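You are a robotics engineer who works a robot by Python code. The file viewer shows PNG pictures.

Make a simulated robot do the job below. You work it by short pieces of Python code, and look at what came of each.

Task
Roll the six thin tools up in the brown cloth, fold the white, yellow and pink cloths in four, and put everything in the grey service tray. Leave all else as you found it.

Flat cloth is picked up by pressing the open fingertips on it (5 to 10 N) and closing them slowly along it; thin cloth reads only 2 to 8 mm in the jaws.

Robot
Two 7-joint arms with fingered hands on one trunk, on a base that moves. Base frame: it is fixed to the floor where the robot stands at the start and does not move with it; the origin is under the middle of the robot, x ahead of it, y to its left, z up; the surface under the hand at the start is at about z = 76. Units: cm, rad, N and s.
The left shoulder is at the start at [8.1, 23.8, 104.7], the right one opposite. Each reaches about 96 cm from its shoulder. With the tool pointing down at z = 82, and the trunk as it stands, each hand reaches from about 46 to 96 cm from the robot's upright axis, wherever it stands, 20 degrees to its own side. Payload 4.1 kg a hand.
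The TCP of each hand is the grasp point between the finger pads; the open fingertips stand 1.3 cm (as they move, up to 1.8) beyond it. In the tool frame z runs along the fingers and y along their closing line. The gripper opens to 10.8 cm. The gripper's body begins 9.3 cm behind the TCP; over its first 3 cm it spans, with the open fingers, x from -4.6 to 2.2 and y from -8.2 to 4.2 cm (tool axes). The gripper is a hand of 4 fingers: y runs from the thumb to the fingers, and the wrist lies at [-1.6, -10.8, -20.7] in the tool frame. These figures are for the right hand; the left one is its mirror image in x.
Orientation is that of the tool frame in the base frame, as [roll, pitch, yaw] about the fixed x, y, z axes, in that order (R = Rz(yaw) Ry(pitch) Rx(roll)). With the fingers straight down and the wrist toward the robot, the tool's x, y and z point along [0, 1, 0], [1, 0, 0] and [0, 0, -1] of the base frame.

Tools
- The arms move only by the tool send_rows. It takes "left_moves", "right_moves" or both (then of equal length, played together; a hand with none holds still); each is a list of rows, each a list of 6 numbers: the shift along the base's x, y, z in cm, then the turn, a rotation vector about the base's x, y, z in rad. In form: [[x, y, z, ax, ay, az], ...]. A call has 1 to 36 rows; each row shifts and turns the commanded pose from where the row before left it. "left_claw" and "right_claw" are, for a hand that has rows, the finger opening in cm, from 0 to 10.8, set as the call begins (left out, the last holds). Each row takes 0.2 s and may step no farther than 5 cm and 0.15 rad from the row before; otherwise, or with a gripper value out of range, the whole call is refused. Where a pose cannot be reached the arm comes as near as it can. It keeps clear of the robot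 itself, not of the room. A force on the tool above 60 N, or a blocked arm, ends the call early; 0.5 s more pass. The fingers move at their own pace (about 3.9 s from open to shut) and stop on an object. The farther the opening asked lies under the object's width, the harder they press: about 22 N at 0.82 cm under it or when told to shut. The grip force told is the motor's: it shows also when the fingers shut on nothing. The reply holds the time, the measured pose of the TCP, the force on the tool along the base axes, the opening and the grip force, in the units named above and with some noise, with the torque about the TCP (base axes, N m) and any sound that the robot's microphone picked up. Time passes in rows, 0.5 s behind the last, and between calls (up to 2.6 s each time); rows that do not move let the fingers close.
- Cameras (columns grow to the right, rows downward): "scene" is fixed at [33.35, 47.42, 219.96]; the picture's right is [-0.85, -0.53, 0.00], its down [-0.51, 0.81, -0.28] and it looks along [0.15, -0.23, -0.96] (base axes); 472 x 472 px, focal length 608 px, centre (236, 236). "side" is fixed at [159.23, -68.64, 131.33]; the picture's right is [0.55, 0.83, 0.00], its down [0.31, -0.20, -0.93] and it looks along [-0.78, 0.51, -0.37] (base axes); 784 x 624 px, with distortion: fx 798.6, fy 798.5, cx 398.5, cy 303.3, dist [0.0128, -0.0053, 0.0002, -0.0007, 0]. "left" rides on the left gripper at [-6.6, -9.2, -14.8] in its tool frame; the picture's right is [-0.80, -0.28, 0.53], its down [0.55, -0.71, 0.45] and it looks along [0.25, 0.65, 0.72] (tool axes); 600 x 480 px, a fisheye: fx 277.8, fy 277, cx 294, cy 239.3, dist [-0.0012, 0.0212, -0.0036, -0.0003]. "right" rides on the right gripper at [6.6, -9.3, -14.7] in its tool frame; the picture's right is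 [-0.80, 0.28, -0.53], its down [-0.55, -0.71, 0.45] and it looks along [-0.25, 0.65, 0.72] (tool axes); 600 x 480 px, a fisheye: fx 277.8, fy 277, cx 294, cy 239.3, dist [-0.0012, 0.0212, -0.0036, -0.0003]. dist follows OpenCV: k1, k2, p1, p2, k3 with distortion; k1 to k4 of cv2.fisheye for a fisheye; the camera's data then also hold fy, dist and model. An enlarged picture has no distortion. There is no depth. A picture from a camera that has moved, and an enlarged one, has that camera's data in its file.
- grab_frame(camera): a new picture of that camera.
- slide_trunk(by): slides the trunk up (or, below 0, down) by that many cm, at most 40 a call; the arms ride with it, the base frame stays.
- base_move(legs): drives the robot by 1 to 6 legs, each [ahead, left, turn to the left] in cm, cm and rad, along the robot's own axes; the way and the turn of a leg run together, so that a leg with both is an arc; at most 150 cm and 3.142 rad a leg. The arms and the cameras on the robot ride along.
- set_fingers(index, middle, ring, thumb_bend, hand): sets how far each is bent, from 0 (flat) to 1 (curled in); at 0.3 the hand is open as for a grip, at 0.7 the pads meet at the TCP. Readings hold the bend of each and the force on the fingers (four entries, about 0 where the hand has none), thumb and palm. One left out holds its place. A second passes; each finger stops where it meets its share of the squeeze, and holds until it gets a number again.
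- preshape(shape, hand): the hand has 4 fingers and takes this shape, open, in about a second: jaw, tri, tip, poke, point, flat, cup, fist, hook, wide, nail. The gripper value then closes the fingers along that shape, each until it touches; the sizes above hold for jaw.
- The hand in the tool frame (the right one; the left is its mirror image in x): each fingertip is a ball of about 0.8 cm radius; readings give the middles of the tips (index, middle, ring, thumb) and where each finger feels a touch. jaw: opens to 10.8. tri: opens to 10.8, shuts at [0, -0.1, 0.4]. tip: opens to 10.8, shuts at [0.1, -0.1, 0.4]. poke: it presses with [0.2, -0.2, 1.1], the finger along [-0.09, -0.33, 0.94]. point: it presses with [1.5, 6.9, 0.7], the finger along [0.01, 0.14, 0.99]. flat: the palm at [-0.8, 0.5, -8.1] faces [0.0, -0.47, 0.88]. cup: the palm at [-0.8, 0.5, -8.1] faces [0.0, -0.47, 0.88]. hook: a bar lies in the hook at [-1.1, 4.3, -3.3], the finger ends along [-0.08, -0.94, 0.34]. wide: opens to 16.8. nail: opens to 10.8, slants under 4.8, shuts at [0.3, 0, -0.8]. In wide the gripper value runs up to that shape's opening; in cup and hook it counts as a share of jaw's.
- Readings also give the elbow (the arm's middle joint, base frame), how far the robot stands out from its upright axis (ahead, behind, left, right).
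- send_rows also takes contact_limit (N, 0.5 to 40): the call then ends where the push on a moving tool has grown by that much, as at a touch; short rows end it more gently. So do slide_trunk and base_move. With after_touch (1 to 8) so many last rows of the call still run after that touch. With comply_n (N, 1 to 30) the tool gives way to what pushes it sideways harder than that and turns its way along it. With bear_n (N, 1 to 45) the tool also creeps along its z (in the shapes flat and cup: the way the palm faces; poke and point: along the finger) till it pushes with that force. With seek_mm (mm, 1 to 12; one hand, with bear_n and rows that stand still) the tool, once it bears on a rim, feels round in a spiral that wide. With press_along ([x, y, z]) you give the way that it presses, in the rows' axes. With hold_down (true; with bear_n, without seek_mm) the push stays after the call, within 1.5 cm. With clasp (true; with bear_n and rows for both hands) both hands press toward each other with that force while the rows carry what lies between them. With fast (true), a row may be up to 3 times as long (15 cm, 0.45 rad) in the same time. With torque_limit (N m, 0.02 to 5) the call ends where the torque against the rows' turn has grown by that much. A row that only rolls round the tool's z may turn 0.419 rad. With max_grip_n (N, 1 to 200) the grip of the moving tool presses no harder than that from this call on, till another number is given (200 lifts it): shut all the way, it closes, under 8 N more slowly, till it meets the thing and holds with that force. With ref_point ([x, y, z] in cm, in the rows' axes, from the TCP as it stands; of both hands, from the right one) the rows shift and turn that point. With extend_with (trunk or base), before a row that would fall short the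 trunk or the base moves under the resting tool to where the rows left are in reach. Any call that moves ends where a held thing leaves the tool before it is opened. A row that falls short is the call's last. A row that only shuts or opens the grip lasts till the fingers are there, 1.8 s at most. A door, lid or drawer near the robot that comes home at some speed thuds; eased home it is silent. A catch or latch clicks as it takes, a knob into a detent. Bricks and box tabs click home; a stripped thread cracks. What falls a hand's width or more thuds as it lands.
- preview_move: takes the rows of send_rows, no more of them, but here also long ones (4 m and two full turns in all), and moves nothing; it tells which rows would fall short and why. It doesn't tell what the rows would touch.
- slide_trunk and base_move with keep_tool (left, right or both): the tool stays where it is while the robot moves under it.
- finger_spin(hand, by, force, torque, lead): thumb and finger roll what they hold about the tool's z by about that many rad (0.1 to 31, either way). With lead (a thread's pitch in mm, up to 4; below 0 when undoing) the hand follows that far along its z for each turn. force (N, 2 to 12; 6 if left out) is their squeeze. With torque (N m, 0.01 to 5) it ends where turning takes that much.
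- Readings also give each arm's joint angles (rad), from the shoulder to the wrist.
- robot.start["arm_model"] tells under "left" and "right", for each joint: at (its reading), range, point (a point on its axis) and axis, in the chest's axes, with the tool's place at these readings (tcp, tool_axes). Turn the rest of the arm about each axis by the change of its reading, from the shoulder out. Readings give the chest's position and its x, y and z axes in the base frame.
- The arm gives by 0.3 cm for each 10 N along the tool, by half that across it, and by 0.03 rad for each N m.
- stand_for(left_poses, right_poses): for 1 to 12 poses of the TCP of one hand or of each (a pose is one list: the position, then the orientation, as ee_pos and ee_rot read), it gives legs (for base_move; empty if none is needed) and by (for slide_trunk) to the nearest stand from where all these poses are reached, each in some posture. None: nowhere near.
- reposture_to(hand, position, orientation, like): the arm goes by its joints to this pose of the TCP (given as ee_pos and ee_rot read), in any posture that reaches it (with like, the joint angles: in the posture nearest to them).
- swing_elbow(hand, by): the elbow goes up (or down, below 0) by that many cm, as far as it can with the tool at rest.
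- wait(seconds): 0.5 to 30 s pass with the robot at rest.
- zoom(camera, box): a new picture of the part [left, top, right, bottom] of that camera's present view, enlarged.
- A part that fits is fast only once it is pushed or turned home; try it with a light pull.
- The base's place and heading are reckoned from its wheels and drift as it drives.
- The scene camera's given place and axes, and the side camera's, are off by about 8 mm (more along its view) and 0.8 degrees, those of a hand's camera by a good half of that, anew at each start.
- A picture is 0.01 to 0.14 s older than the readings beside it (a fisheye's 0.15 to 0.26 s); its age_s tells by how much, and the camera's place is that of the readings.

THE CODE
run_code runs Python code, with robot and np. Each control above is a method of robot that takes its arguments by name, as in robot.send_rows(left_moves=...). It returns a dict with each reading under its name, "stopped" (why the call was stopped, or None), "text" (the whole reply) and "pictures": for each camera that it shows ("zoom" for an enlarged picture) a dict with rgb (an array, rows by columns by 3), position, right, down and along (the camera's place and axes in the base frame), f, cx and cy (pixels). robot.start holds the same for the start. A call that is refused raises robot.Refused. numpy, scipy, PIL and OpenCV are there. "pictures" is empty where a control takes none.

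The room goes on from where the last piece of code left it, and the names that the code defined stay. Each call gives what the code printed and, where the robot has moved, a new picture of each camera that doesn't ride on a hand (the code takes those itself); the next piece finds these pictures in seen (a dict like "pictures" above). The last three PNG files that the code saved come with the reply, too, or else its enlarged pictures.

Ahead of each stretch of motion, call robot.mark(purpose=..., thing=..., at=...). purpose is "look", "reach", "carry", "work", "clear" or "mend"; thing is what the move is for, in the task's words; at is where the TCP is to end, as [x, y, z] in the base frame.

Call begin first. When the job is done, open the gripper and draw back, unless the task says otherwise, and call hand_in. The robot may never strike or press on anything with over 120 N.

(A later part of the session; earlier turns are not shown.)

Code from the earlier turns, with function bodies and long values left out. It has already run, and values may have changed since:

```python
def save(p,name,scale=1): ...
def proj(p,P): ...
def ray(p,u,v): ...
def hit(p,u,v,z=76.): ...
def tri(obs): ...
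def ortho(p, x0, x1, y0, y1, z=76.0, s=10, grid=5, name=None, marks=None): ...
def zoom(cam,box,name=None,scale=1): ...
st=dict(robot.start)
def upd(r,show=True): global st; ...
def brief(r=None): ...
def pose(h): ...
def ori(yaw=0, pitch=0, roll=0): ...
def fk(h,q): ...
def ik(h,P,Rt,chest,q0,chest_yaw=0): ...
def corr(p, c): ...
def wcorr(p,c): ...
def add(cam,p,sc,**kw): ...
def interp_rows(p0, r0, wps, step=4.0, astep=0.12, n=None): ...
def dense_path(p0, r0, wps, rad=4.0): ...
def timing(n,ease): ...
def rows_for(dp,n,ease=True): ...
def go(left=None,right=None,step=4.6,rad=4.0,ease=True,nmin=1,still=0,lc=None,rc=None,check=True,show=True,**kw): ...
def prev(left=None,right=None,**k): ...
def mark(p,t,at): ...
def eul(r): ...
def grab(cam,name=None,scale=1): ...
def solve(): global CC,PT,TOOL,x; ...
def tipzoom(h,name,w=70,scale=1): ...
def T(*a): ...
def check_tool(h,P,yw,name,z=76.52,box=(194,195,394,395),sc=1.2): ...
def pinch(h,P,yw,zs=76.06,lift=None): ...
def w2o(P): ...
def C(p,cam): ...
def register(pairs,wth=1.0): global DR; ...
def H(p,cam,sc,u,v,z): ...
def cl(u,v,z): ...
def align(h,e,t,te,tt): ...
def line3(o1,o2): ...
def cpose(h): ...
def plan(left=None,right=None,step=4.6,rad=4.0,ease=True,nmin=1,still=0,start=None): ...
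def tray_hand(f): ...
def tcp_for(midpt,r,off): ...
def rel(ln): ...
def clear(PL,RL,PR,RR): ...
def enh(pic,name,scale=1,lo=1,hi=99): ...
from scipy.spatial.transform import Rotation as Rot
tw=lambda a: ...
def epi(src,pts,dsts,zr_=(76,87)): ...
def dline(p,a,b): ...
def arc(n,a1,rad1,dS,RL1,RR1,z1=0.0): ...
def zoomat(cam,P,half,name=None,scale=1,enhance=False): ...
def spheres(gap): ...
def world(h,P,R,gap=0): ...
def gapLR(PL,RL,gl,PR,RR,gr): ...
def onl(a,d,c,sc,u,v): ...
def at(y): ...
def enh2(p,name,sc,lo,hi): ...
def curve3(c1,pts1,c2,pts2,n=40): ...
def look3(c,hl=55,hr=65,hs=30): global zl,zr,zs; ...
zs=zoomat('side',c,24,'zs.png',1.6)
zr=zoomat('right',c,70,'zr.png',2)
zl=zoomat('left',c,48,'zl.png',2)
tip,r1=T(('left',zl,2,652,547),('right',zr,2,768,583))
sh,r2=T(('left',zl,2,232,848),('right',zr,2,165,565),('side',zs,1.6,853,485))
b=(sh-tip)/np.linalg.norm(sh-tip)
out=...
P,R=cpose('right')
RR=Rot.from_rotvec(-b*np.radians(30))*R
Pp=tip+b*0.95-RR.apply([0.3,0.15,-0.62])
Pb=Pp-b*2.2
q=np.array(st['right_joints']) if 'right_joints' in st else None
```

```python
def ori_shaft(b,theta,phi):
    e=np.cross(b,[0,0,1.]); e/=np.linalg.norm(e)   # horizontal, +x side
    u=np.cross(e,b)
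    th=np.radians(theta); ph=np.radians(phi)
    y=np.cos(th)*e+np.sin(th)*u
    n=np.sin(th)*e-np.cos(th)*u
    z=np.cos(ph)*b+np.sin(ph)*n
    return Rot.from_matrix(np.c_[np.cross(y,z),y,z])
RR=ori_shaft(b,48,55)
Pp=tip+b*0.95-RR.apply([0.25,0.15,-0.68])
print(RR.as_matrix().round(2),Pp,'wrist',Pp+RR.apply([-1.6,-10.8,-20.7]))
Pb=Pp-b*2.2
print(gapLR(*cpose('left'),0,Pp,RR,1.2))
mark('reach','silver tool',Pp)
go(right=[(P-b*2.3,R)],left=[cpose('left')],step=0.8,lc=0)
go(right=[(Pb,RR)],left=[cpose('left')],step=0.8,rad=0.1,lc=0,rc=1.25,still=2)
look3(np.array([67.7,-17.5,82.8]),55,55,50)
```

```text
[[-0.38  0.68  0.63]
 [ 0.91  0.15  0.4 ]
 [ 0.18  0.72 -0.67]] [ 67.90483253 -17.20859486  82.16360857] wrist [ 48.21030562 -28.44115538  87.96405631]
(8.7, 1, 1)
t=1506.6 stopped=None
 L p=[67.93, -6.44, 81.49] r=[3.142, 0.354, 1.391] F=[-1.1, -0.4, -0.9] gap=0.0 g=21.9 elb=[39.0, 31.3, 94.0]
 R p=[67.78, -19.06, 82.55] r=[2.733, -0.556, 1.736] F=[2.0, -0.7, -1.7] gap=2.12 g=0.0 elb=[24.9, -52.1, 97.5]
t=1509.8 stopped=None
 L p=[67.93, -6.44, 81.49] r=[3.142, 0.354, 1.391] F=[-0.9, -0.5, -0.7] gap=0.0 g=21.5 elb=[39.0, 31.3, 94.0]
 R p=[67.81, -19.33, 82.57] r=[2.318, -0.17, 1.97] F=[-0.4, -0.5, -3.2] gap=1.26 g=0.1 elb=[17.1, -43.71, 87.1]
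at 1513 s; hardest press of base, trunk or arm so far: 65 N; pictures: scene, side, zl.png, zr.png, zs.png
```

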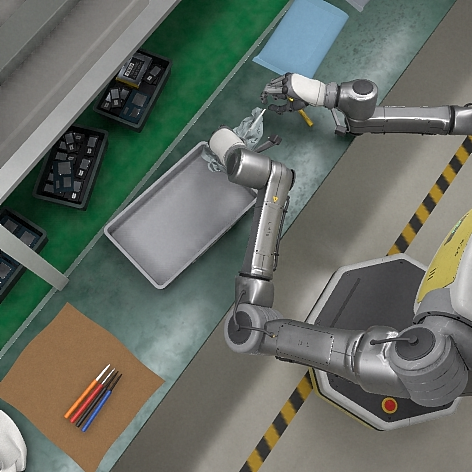

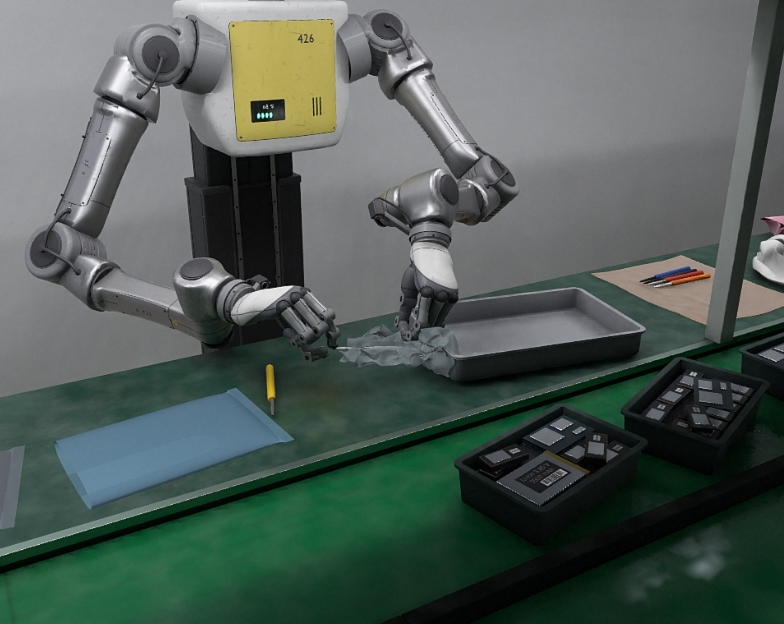

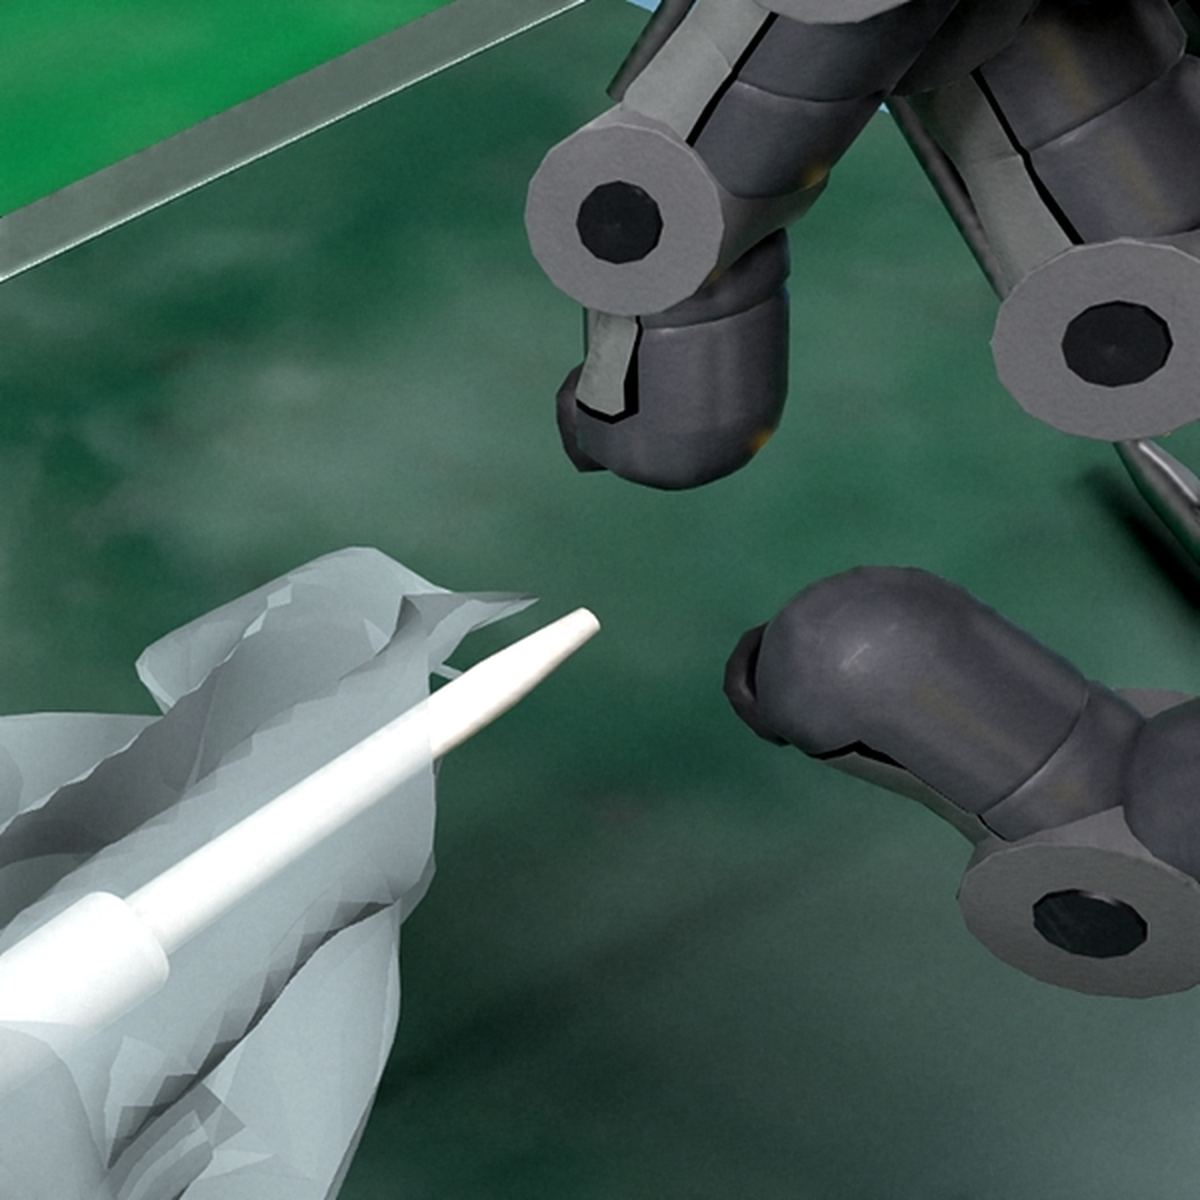

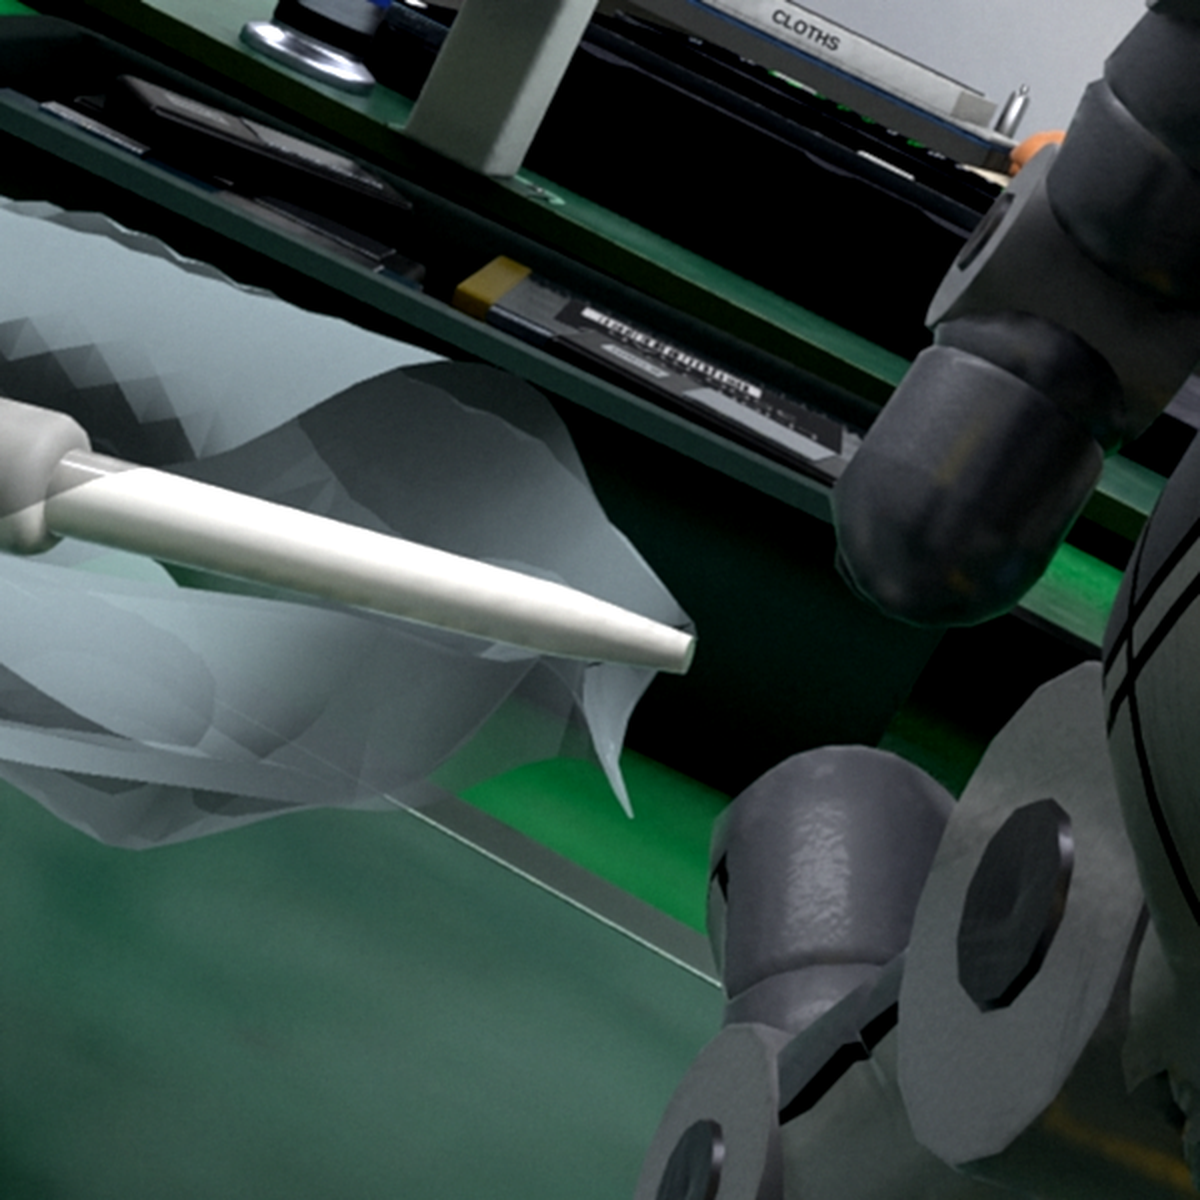

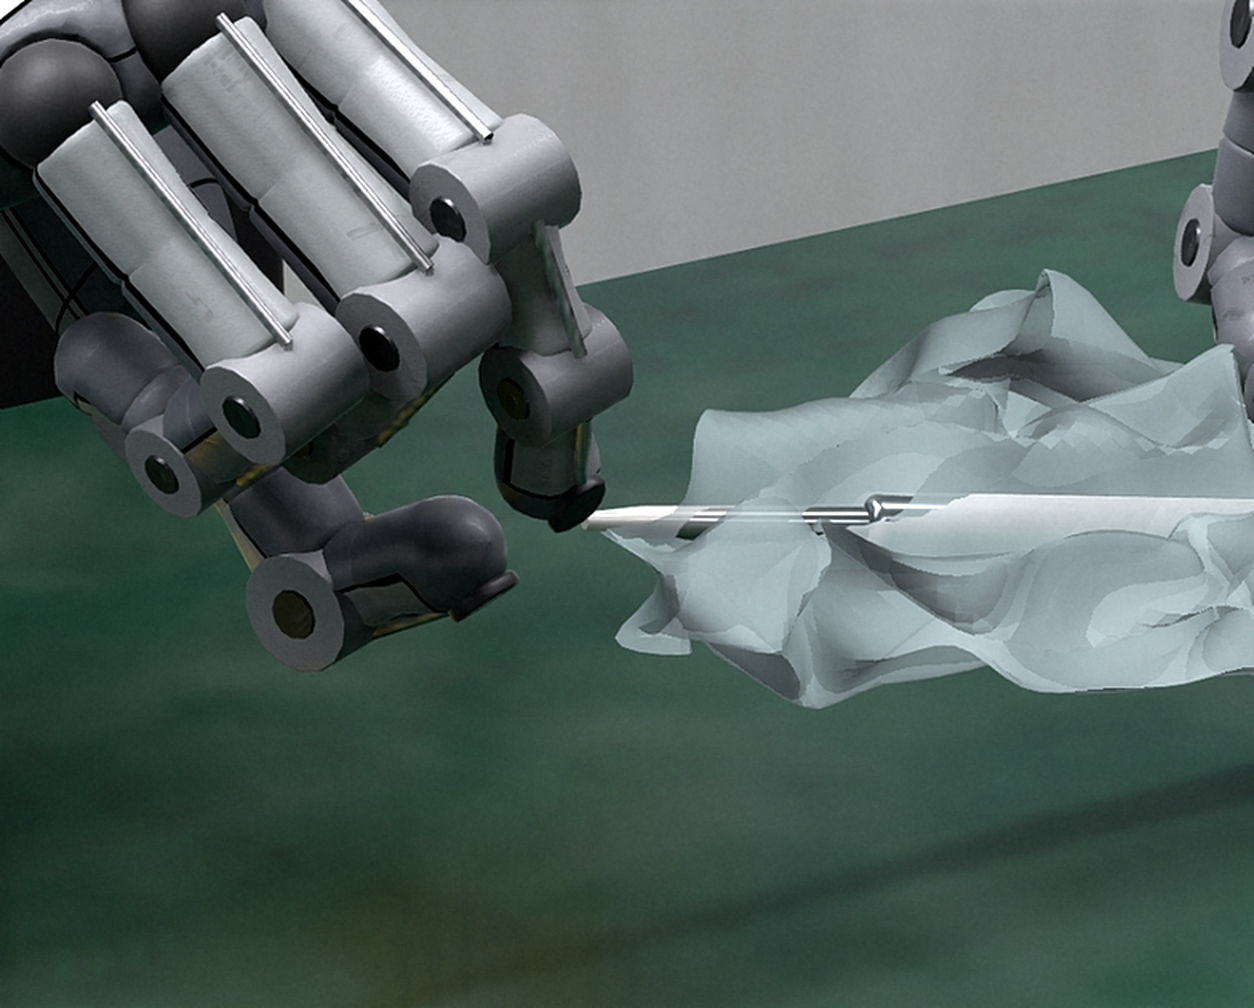

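```python
tip,r1=T(('left',zl,2,590,618),('right',zr,2,690,653),('side',zs,1.6,585,519))
tip,r1=T(('left',zl,2,590,618),('right',zr,2,690,653))
sh,r2=T(('left',zl,2,143,928),('right',zr,2,62,492),('side',zs,1.6,873,513))
print(tip,r1,sh,r2)
b=(sh-tip)/np.linalg.norm(sh-tip); print(b)
Pp=tip+b*1.05-RR.apply([0.25,0.12,-0.66])
print(Pp)
go(right=[(Pp-b*1.5,RR),(Pp,RR)],left=[cpose('left')],step=0.5,lc=0,still=2)
look3(np.array([67.7,-17.2,82.8]),55,55,45)
```

```text
[ 67.62 -18.17  82.63] [0.07 0.07] [ 67.69 -13.69  81.71] [0.09 0.17 0.17]
[ 0.01530381  0.97944382 -0.20113578]
[ 68.06537461 -17.12471489  81.84617131]
t=1517.6 stopped=None
 L p=[67.93, -6.41, 81.49] r=[3.142, 0.354, 1.391] F=[-1.1, -0.2, -0.5] gap=0.0 g=21.5 elb=[39.0, 31.3, 94.0]
 R p=[68.09, -17.13, 81.84] r=[2.32, -0.18, 1.969] F=[0.0, -2.1, -3.0] gap=1.27 g=0.0 elb=[17.7, -42.0, 86.3]
at 1521 s; hardest press of base, trunk or arm so far: 65 N; pictures: scene, side, zl.png, zr.png, zs.png
```

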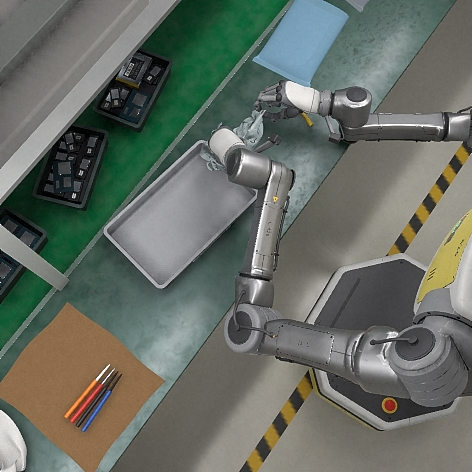

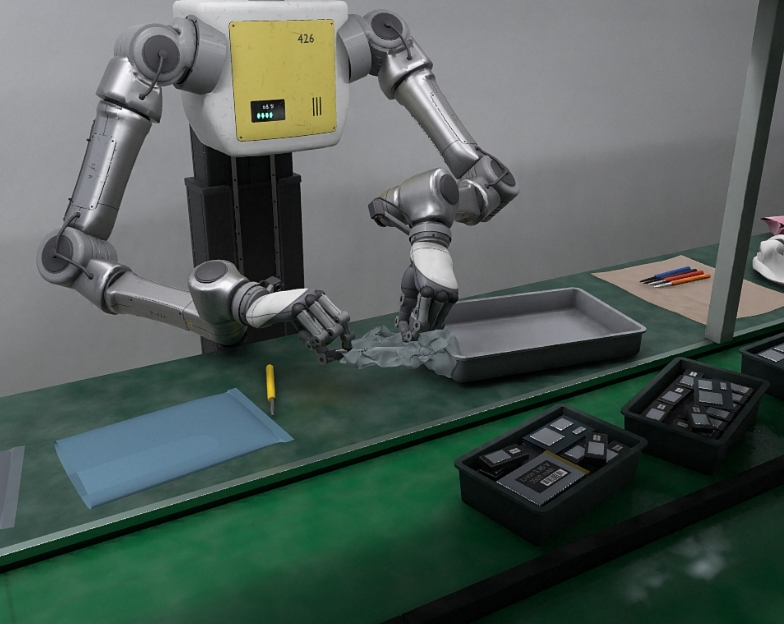

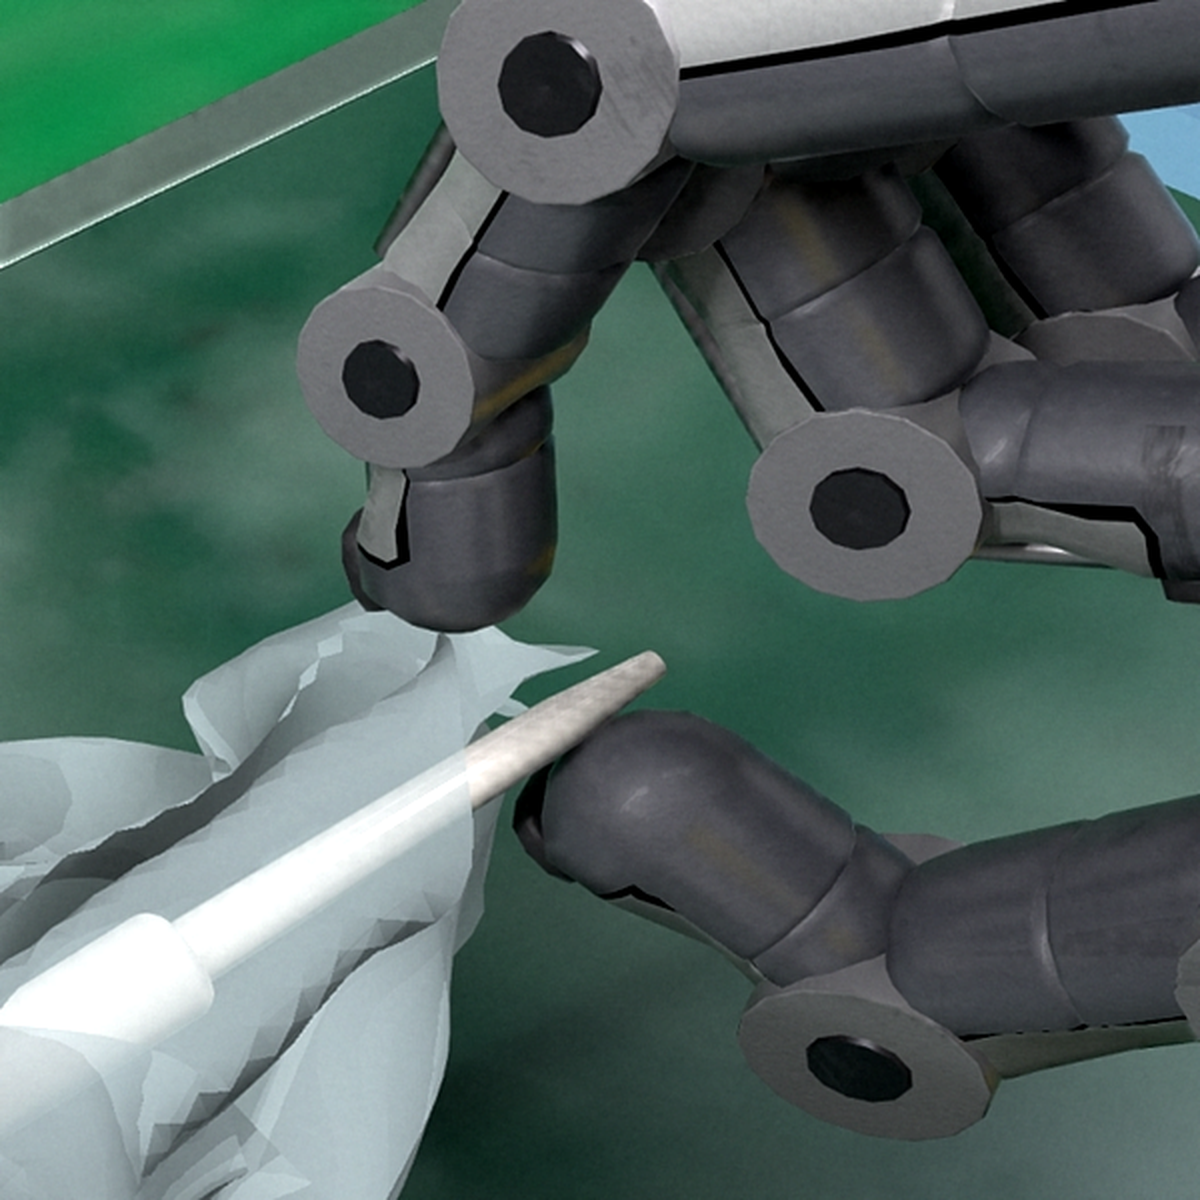

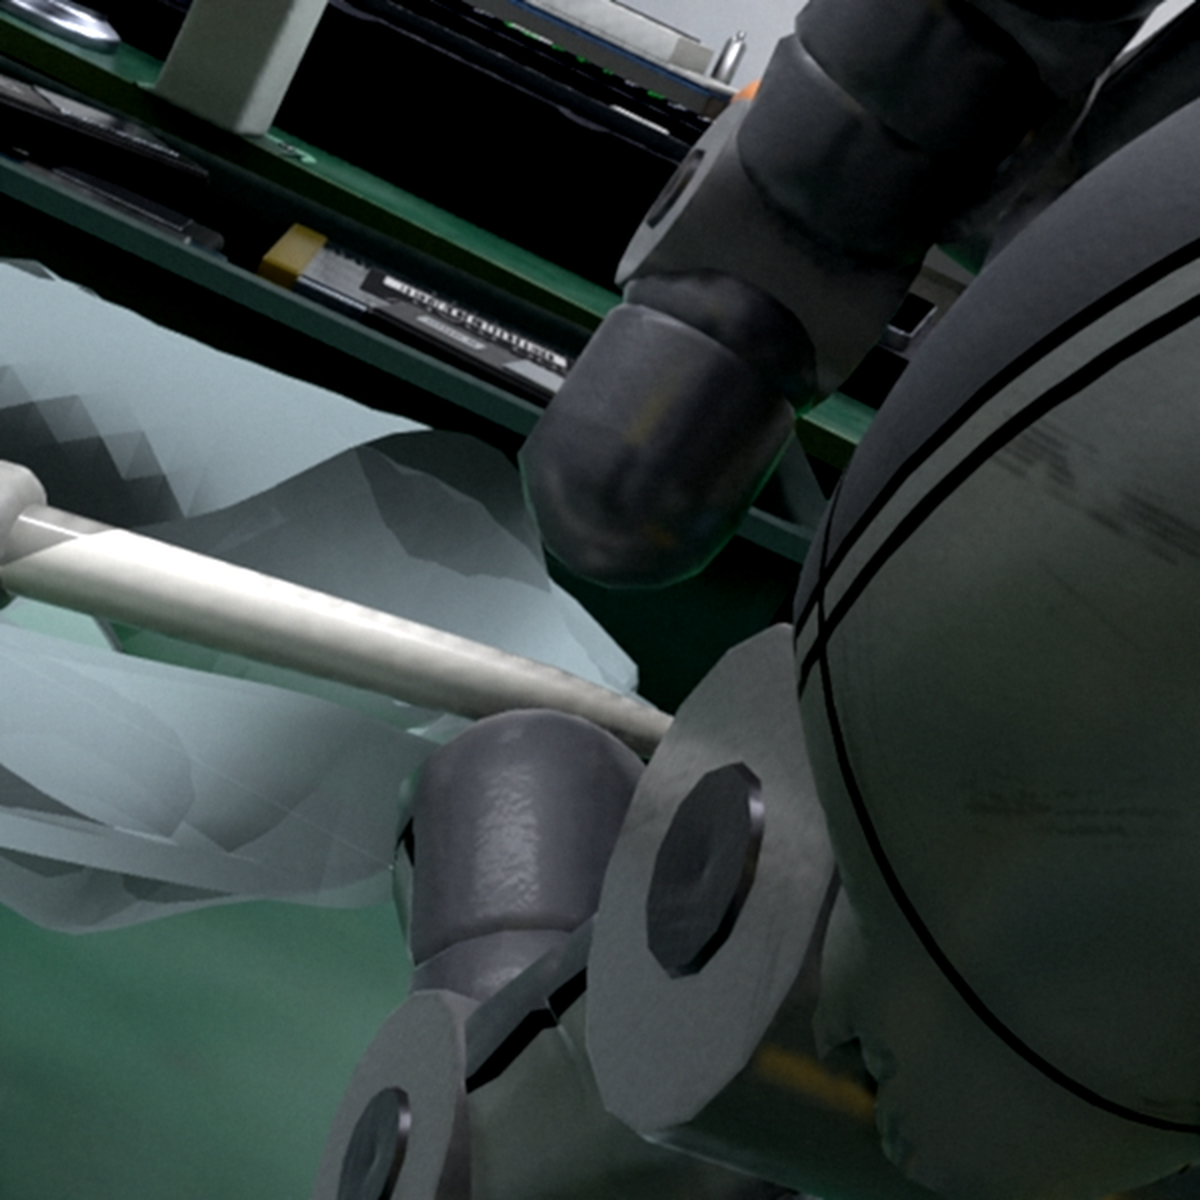

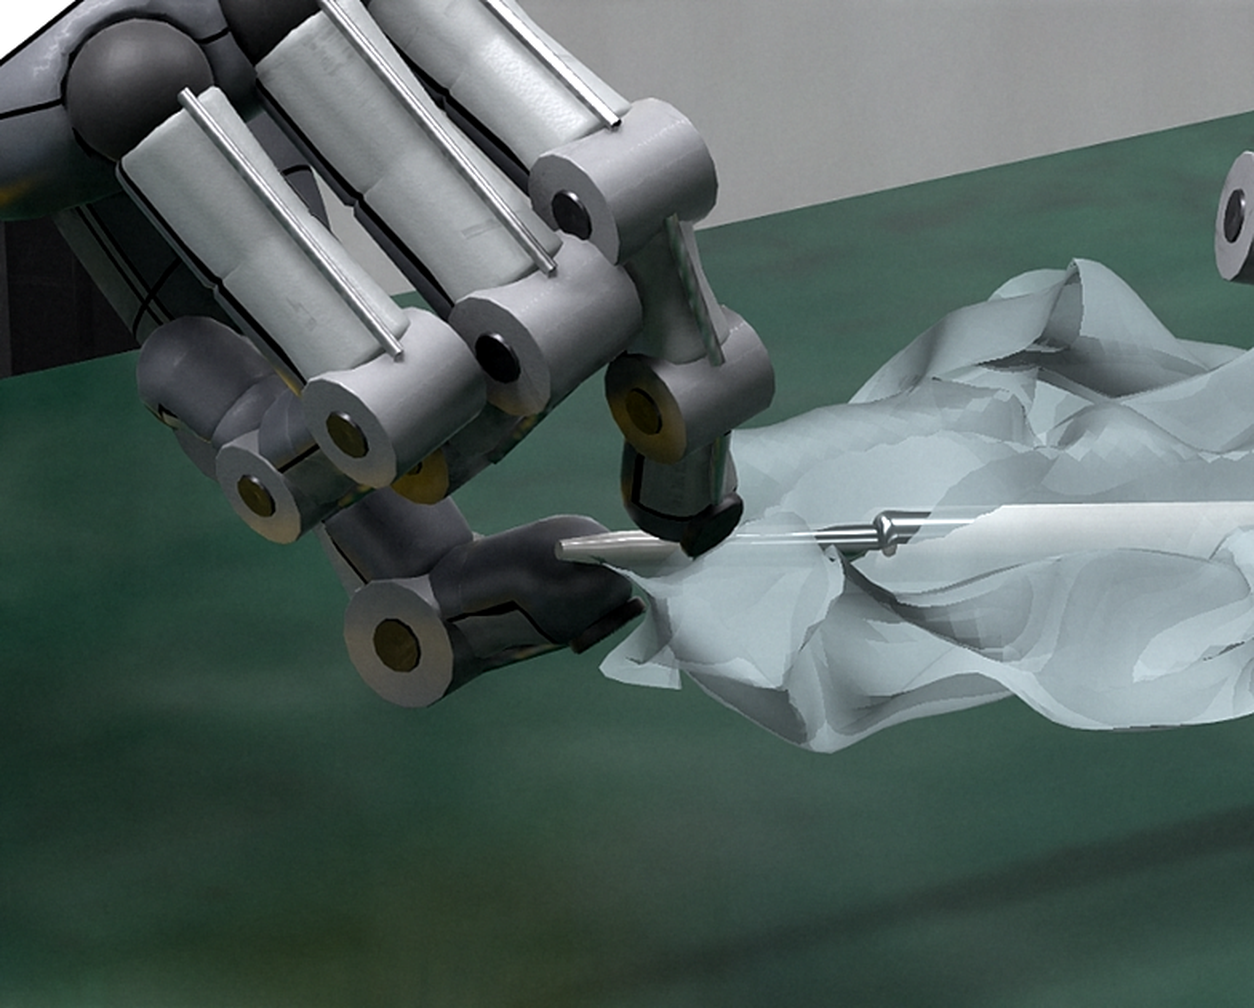

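```python
P,R=pose('right')
tip,r1=T(('left',zl,2,657,661),('side',zs,1.6,557,549))
a,d=line3(('left',zl,2,(657,661),(190,952)),('right',zr,2,(660,735),(30,545)))
tip2=onl(a,d,C(zl,'left'),2,657,661)
print(tip,r1,tip2,d)
if d[1]<0:d=-d
t2=np.array(tip2[0] if isinstance(tip2,tuple) else tip2)
for s in [0,0.7,0.9,1.1,1.3]: print(s,R.inv().apply(t2+d*s-P).round(2))
print(st['right_fingertips'])
```

```text
plane angle 51.0
[ 67.21 -18.11  82.28] [0.06 0.06] [ 67.22193989 -18.22192334  82.22316469] [-0.06582869 -0.97863621  0.19477614]
0 [-0.59 -0.47 -1.23]
0.7 [-0.01 -0.44 -0.84]
0.9 [ 0.15 -0.43 -0.73]
1.1 [ 0.32 -0.42 -0.62]
1.3 [ 0.49 -0.41 -0.51]
[[0.17, 1.44, -0.76], [-0.94, -0.46, -5.1], [-2.68, -0.66, -5.95], [0.11, -1.47, -0.95]]
at 1521 s; hardest press of base, trunk or arm so far: 65 N; pictures: none, as the robot has not moved
```

```python
b=d.copy()
Pc,Rc=cpose('right')
Pn=Pc+Rc.apply([0,-0.42,0])+b*0.15
mark('work','silver tool',Pn)
go(right=[(Pn,Rc)],left=[cpose('left')],step=0.25,lc=0,rc=0,still=6)
print(st['right_finger forces'],st['right_fingertips'],st.get('right_touch'))
look3(np.array([67.5,-17.2,82.3]),55,55,45)
```

```text
t=1522.8 stopped=None
 L p=[67.93, -6.41, 81.49] r=[3.142, 0.354, 1.391] F=[-1.4, -0.1, -1.0] gap=0.0 g=21.6 elb=[39.0, 31.3, 94.0]
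 R p=[67.79, -17.04, 81.53] r=[2.32, -0.18, 1.968] F=[1.6, -1.5, -2.3] gap=0.0 g=9.2 elb=[17.3, -41.7, 86.0]
[0.1, 0.0, 0.1, 0.0, 0.0, 0.1] [[0.43, 0.23, -0.83], [-0.84, -0.43, -6.11], [-2.66, -0.39, -7.04], [0.32, -0.61, -0.98]] [[0.39, 0.15, -0.19], None, None, [0.22, -0.17, -0.23]]
at 1526 s; hardest press of base, trunk or arm so far: 65 N; pictures: scene, side, zl.png, zr.png, zs.png
```

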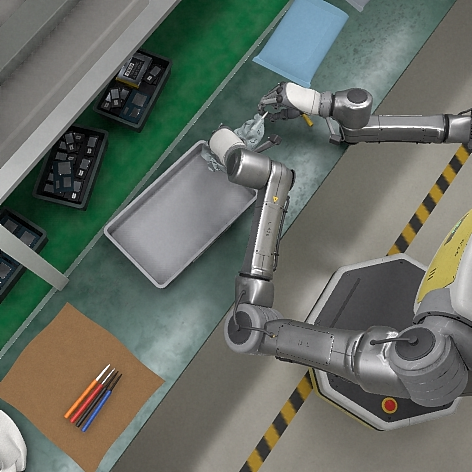

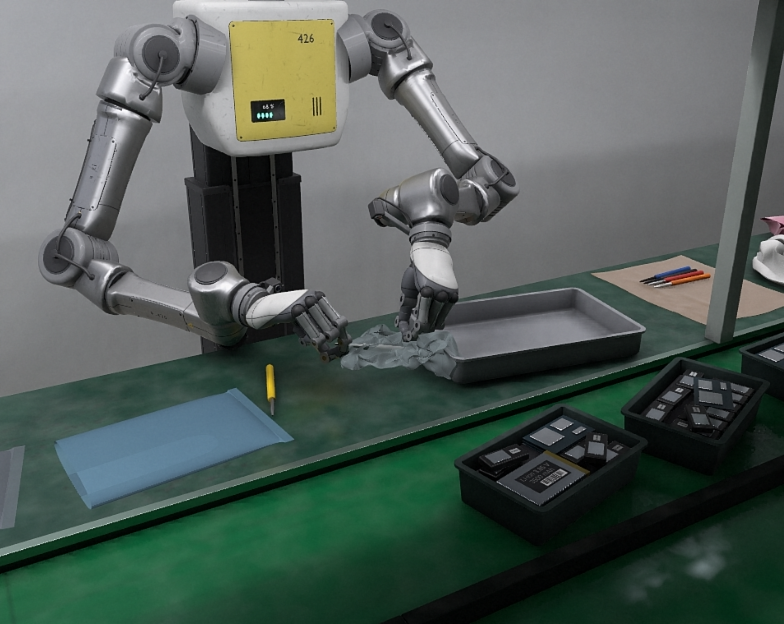

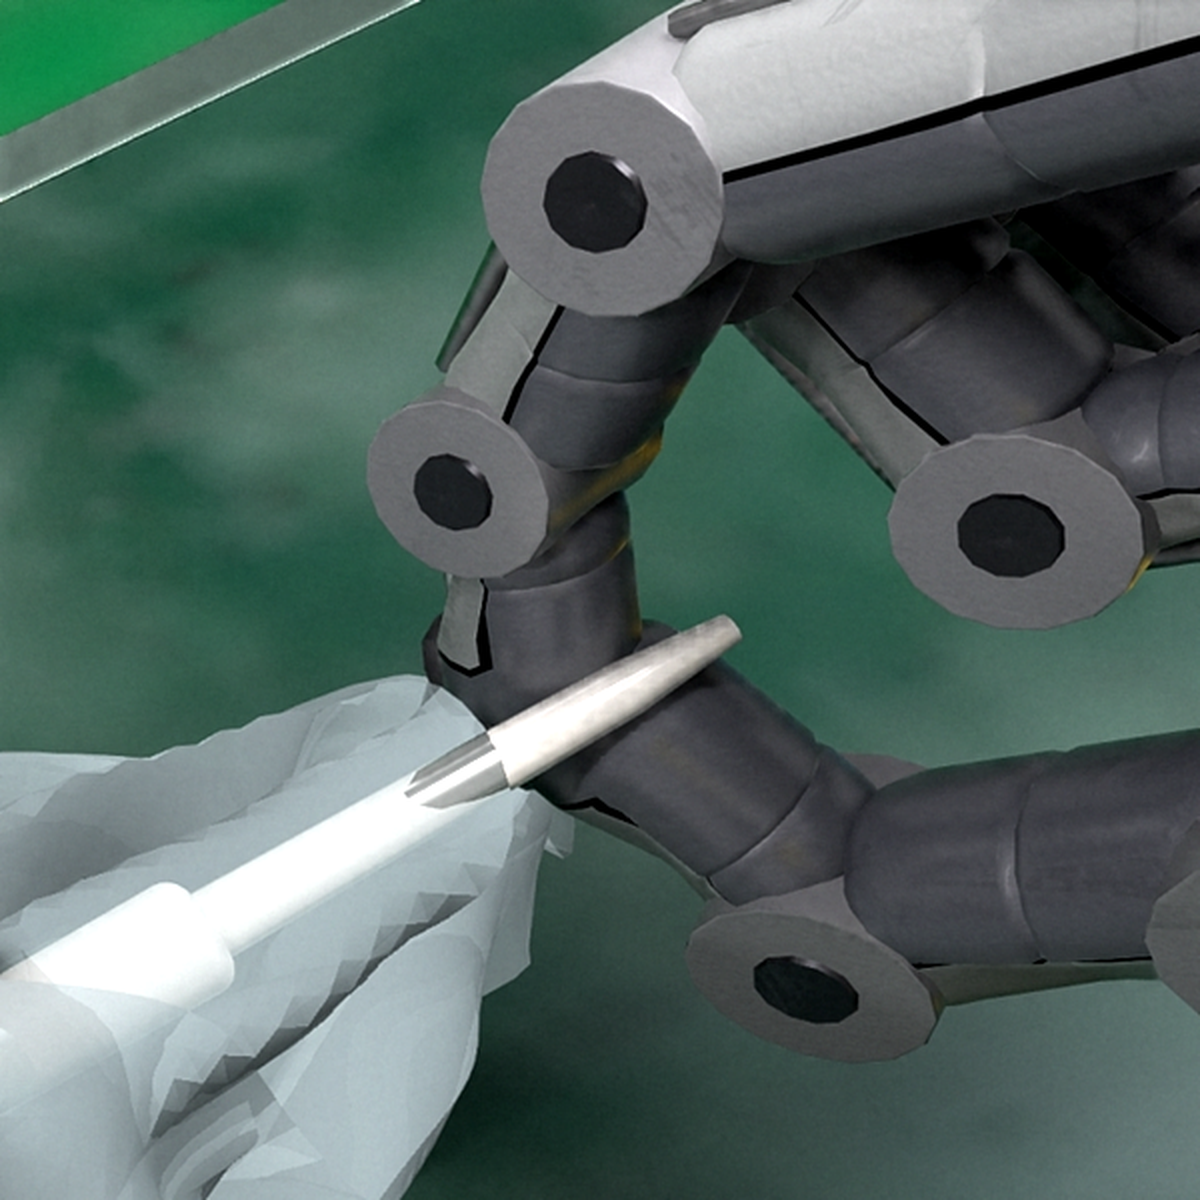

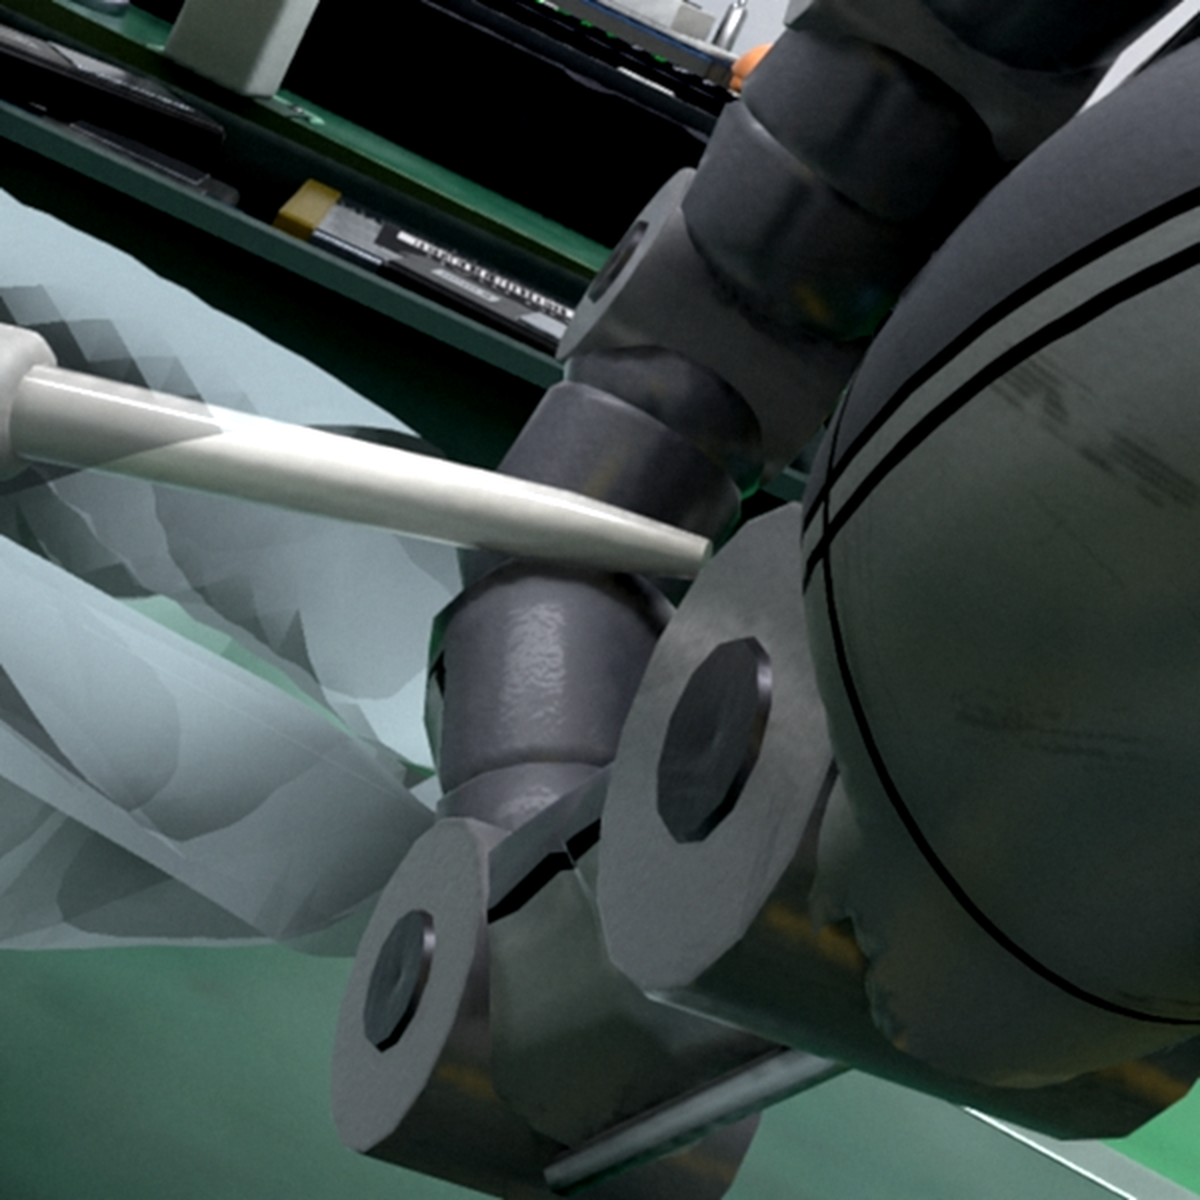

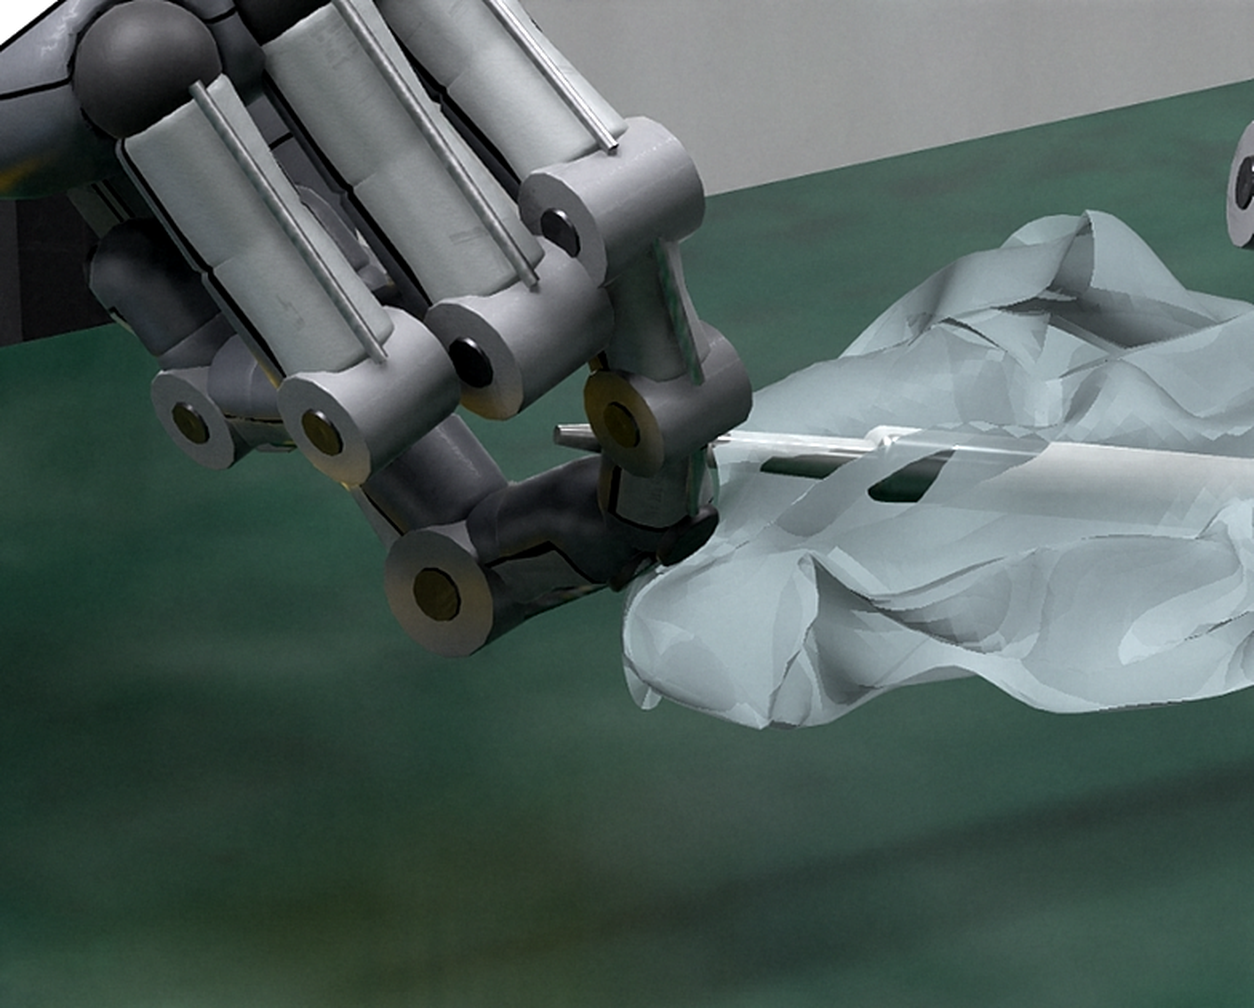

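```python
Pc,Rc=cpose('right')
mark('mend','silver tool',Pc-b*4)
go(right=[(Pc,Rc)],left=[cpose('left')],lc=0,rc=1.3,still=3)
Pn=Pc-b*1.6-Rc.apply([0,0,0.5])
go(right=[(Pn,Rc),(Pn-b*1.6,Rc)],left=[cpose('left')],step=0.5,lc=0,still=2)
look3(np.array([67.5,-17.8,82.3]),65,65,50)
```

```text
t=1527.7 stopped=None
 L p=[67.93, -6.42, 81.49] r=[3.142, 0.353, 1.391] F=[-0.7, -0.4, -0.8] gap=0.0 g=22.4 elb=[39.0, 31.3, 94.0]
 R p=[67.79, -17.06, 81.54] r=[2.32, -0.18, 1.969] F=[1.3, -1.5, -2.2] gap=1.37 g=0.1 elb=[17.3, -41.8, 86.0]
t=1530.5 stopped=None
 L p=[67.93, -6.43, 81.5] r=[3.142, 0.353, 1.391] F=[-0.9, -0.5, -0.5] gap=0.0 g=22.8 elb=[39.0, 31.3, 94.0]
 R p=[67.25, -20.36, 82.41] r=[2.32, -0.18, 1.969] F=[1.1, 0.4, -3.2] gap=1.37 g=0.0 elb=[16.3, -44.1, 87.2]
at 1534 s; hardest press of base, trunk or arm so far: 65 N; pictures: scene, side, zl.png, zr.png, zs.png
```

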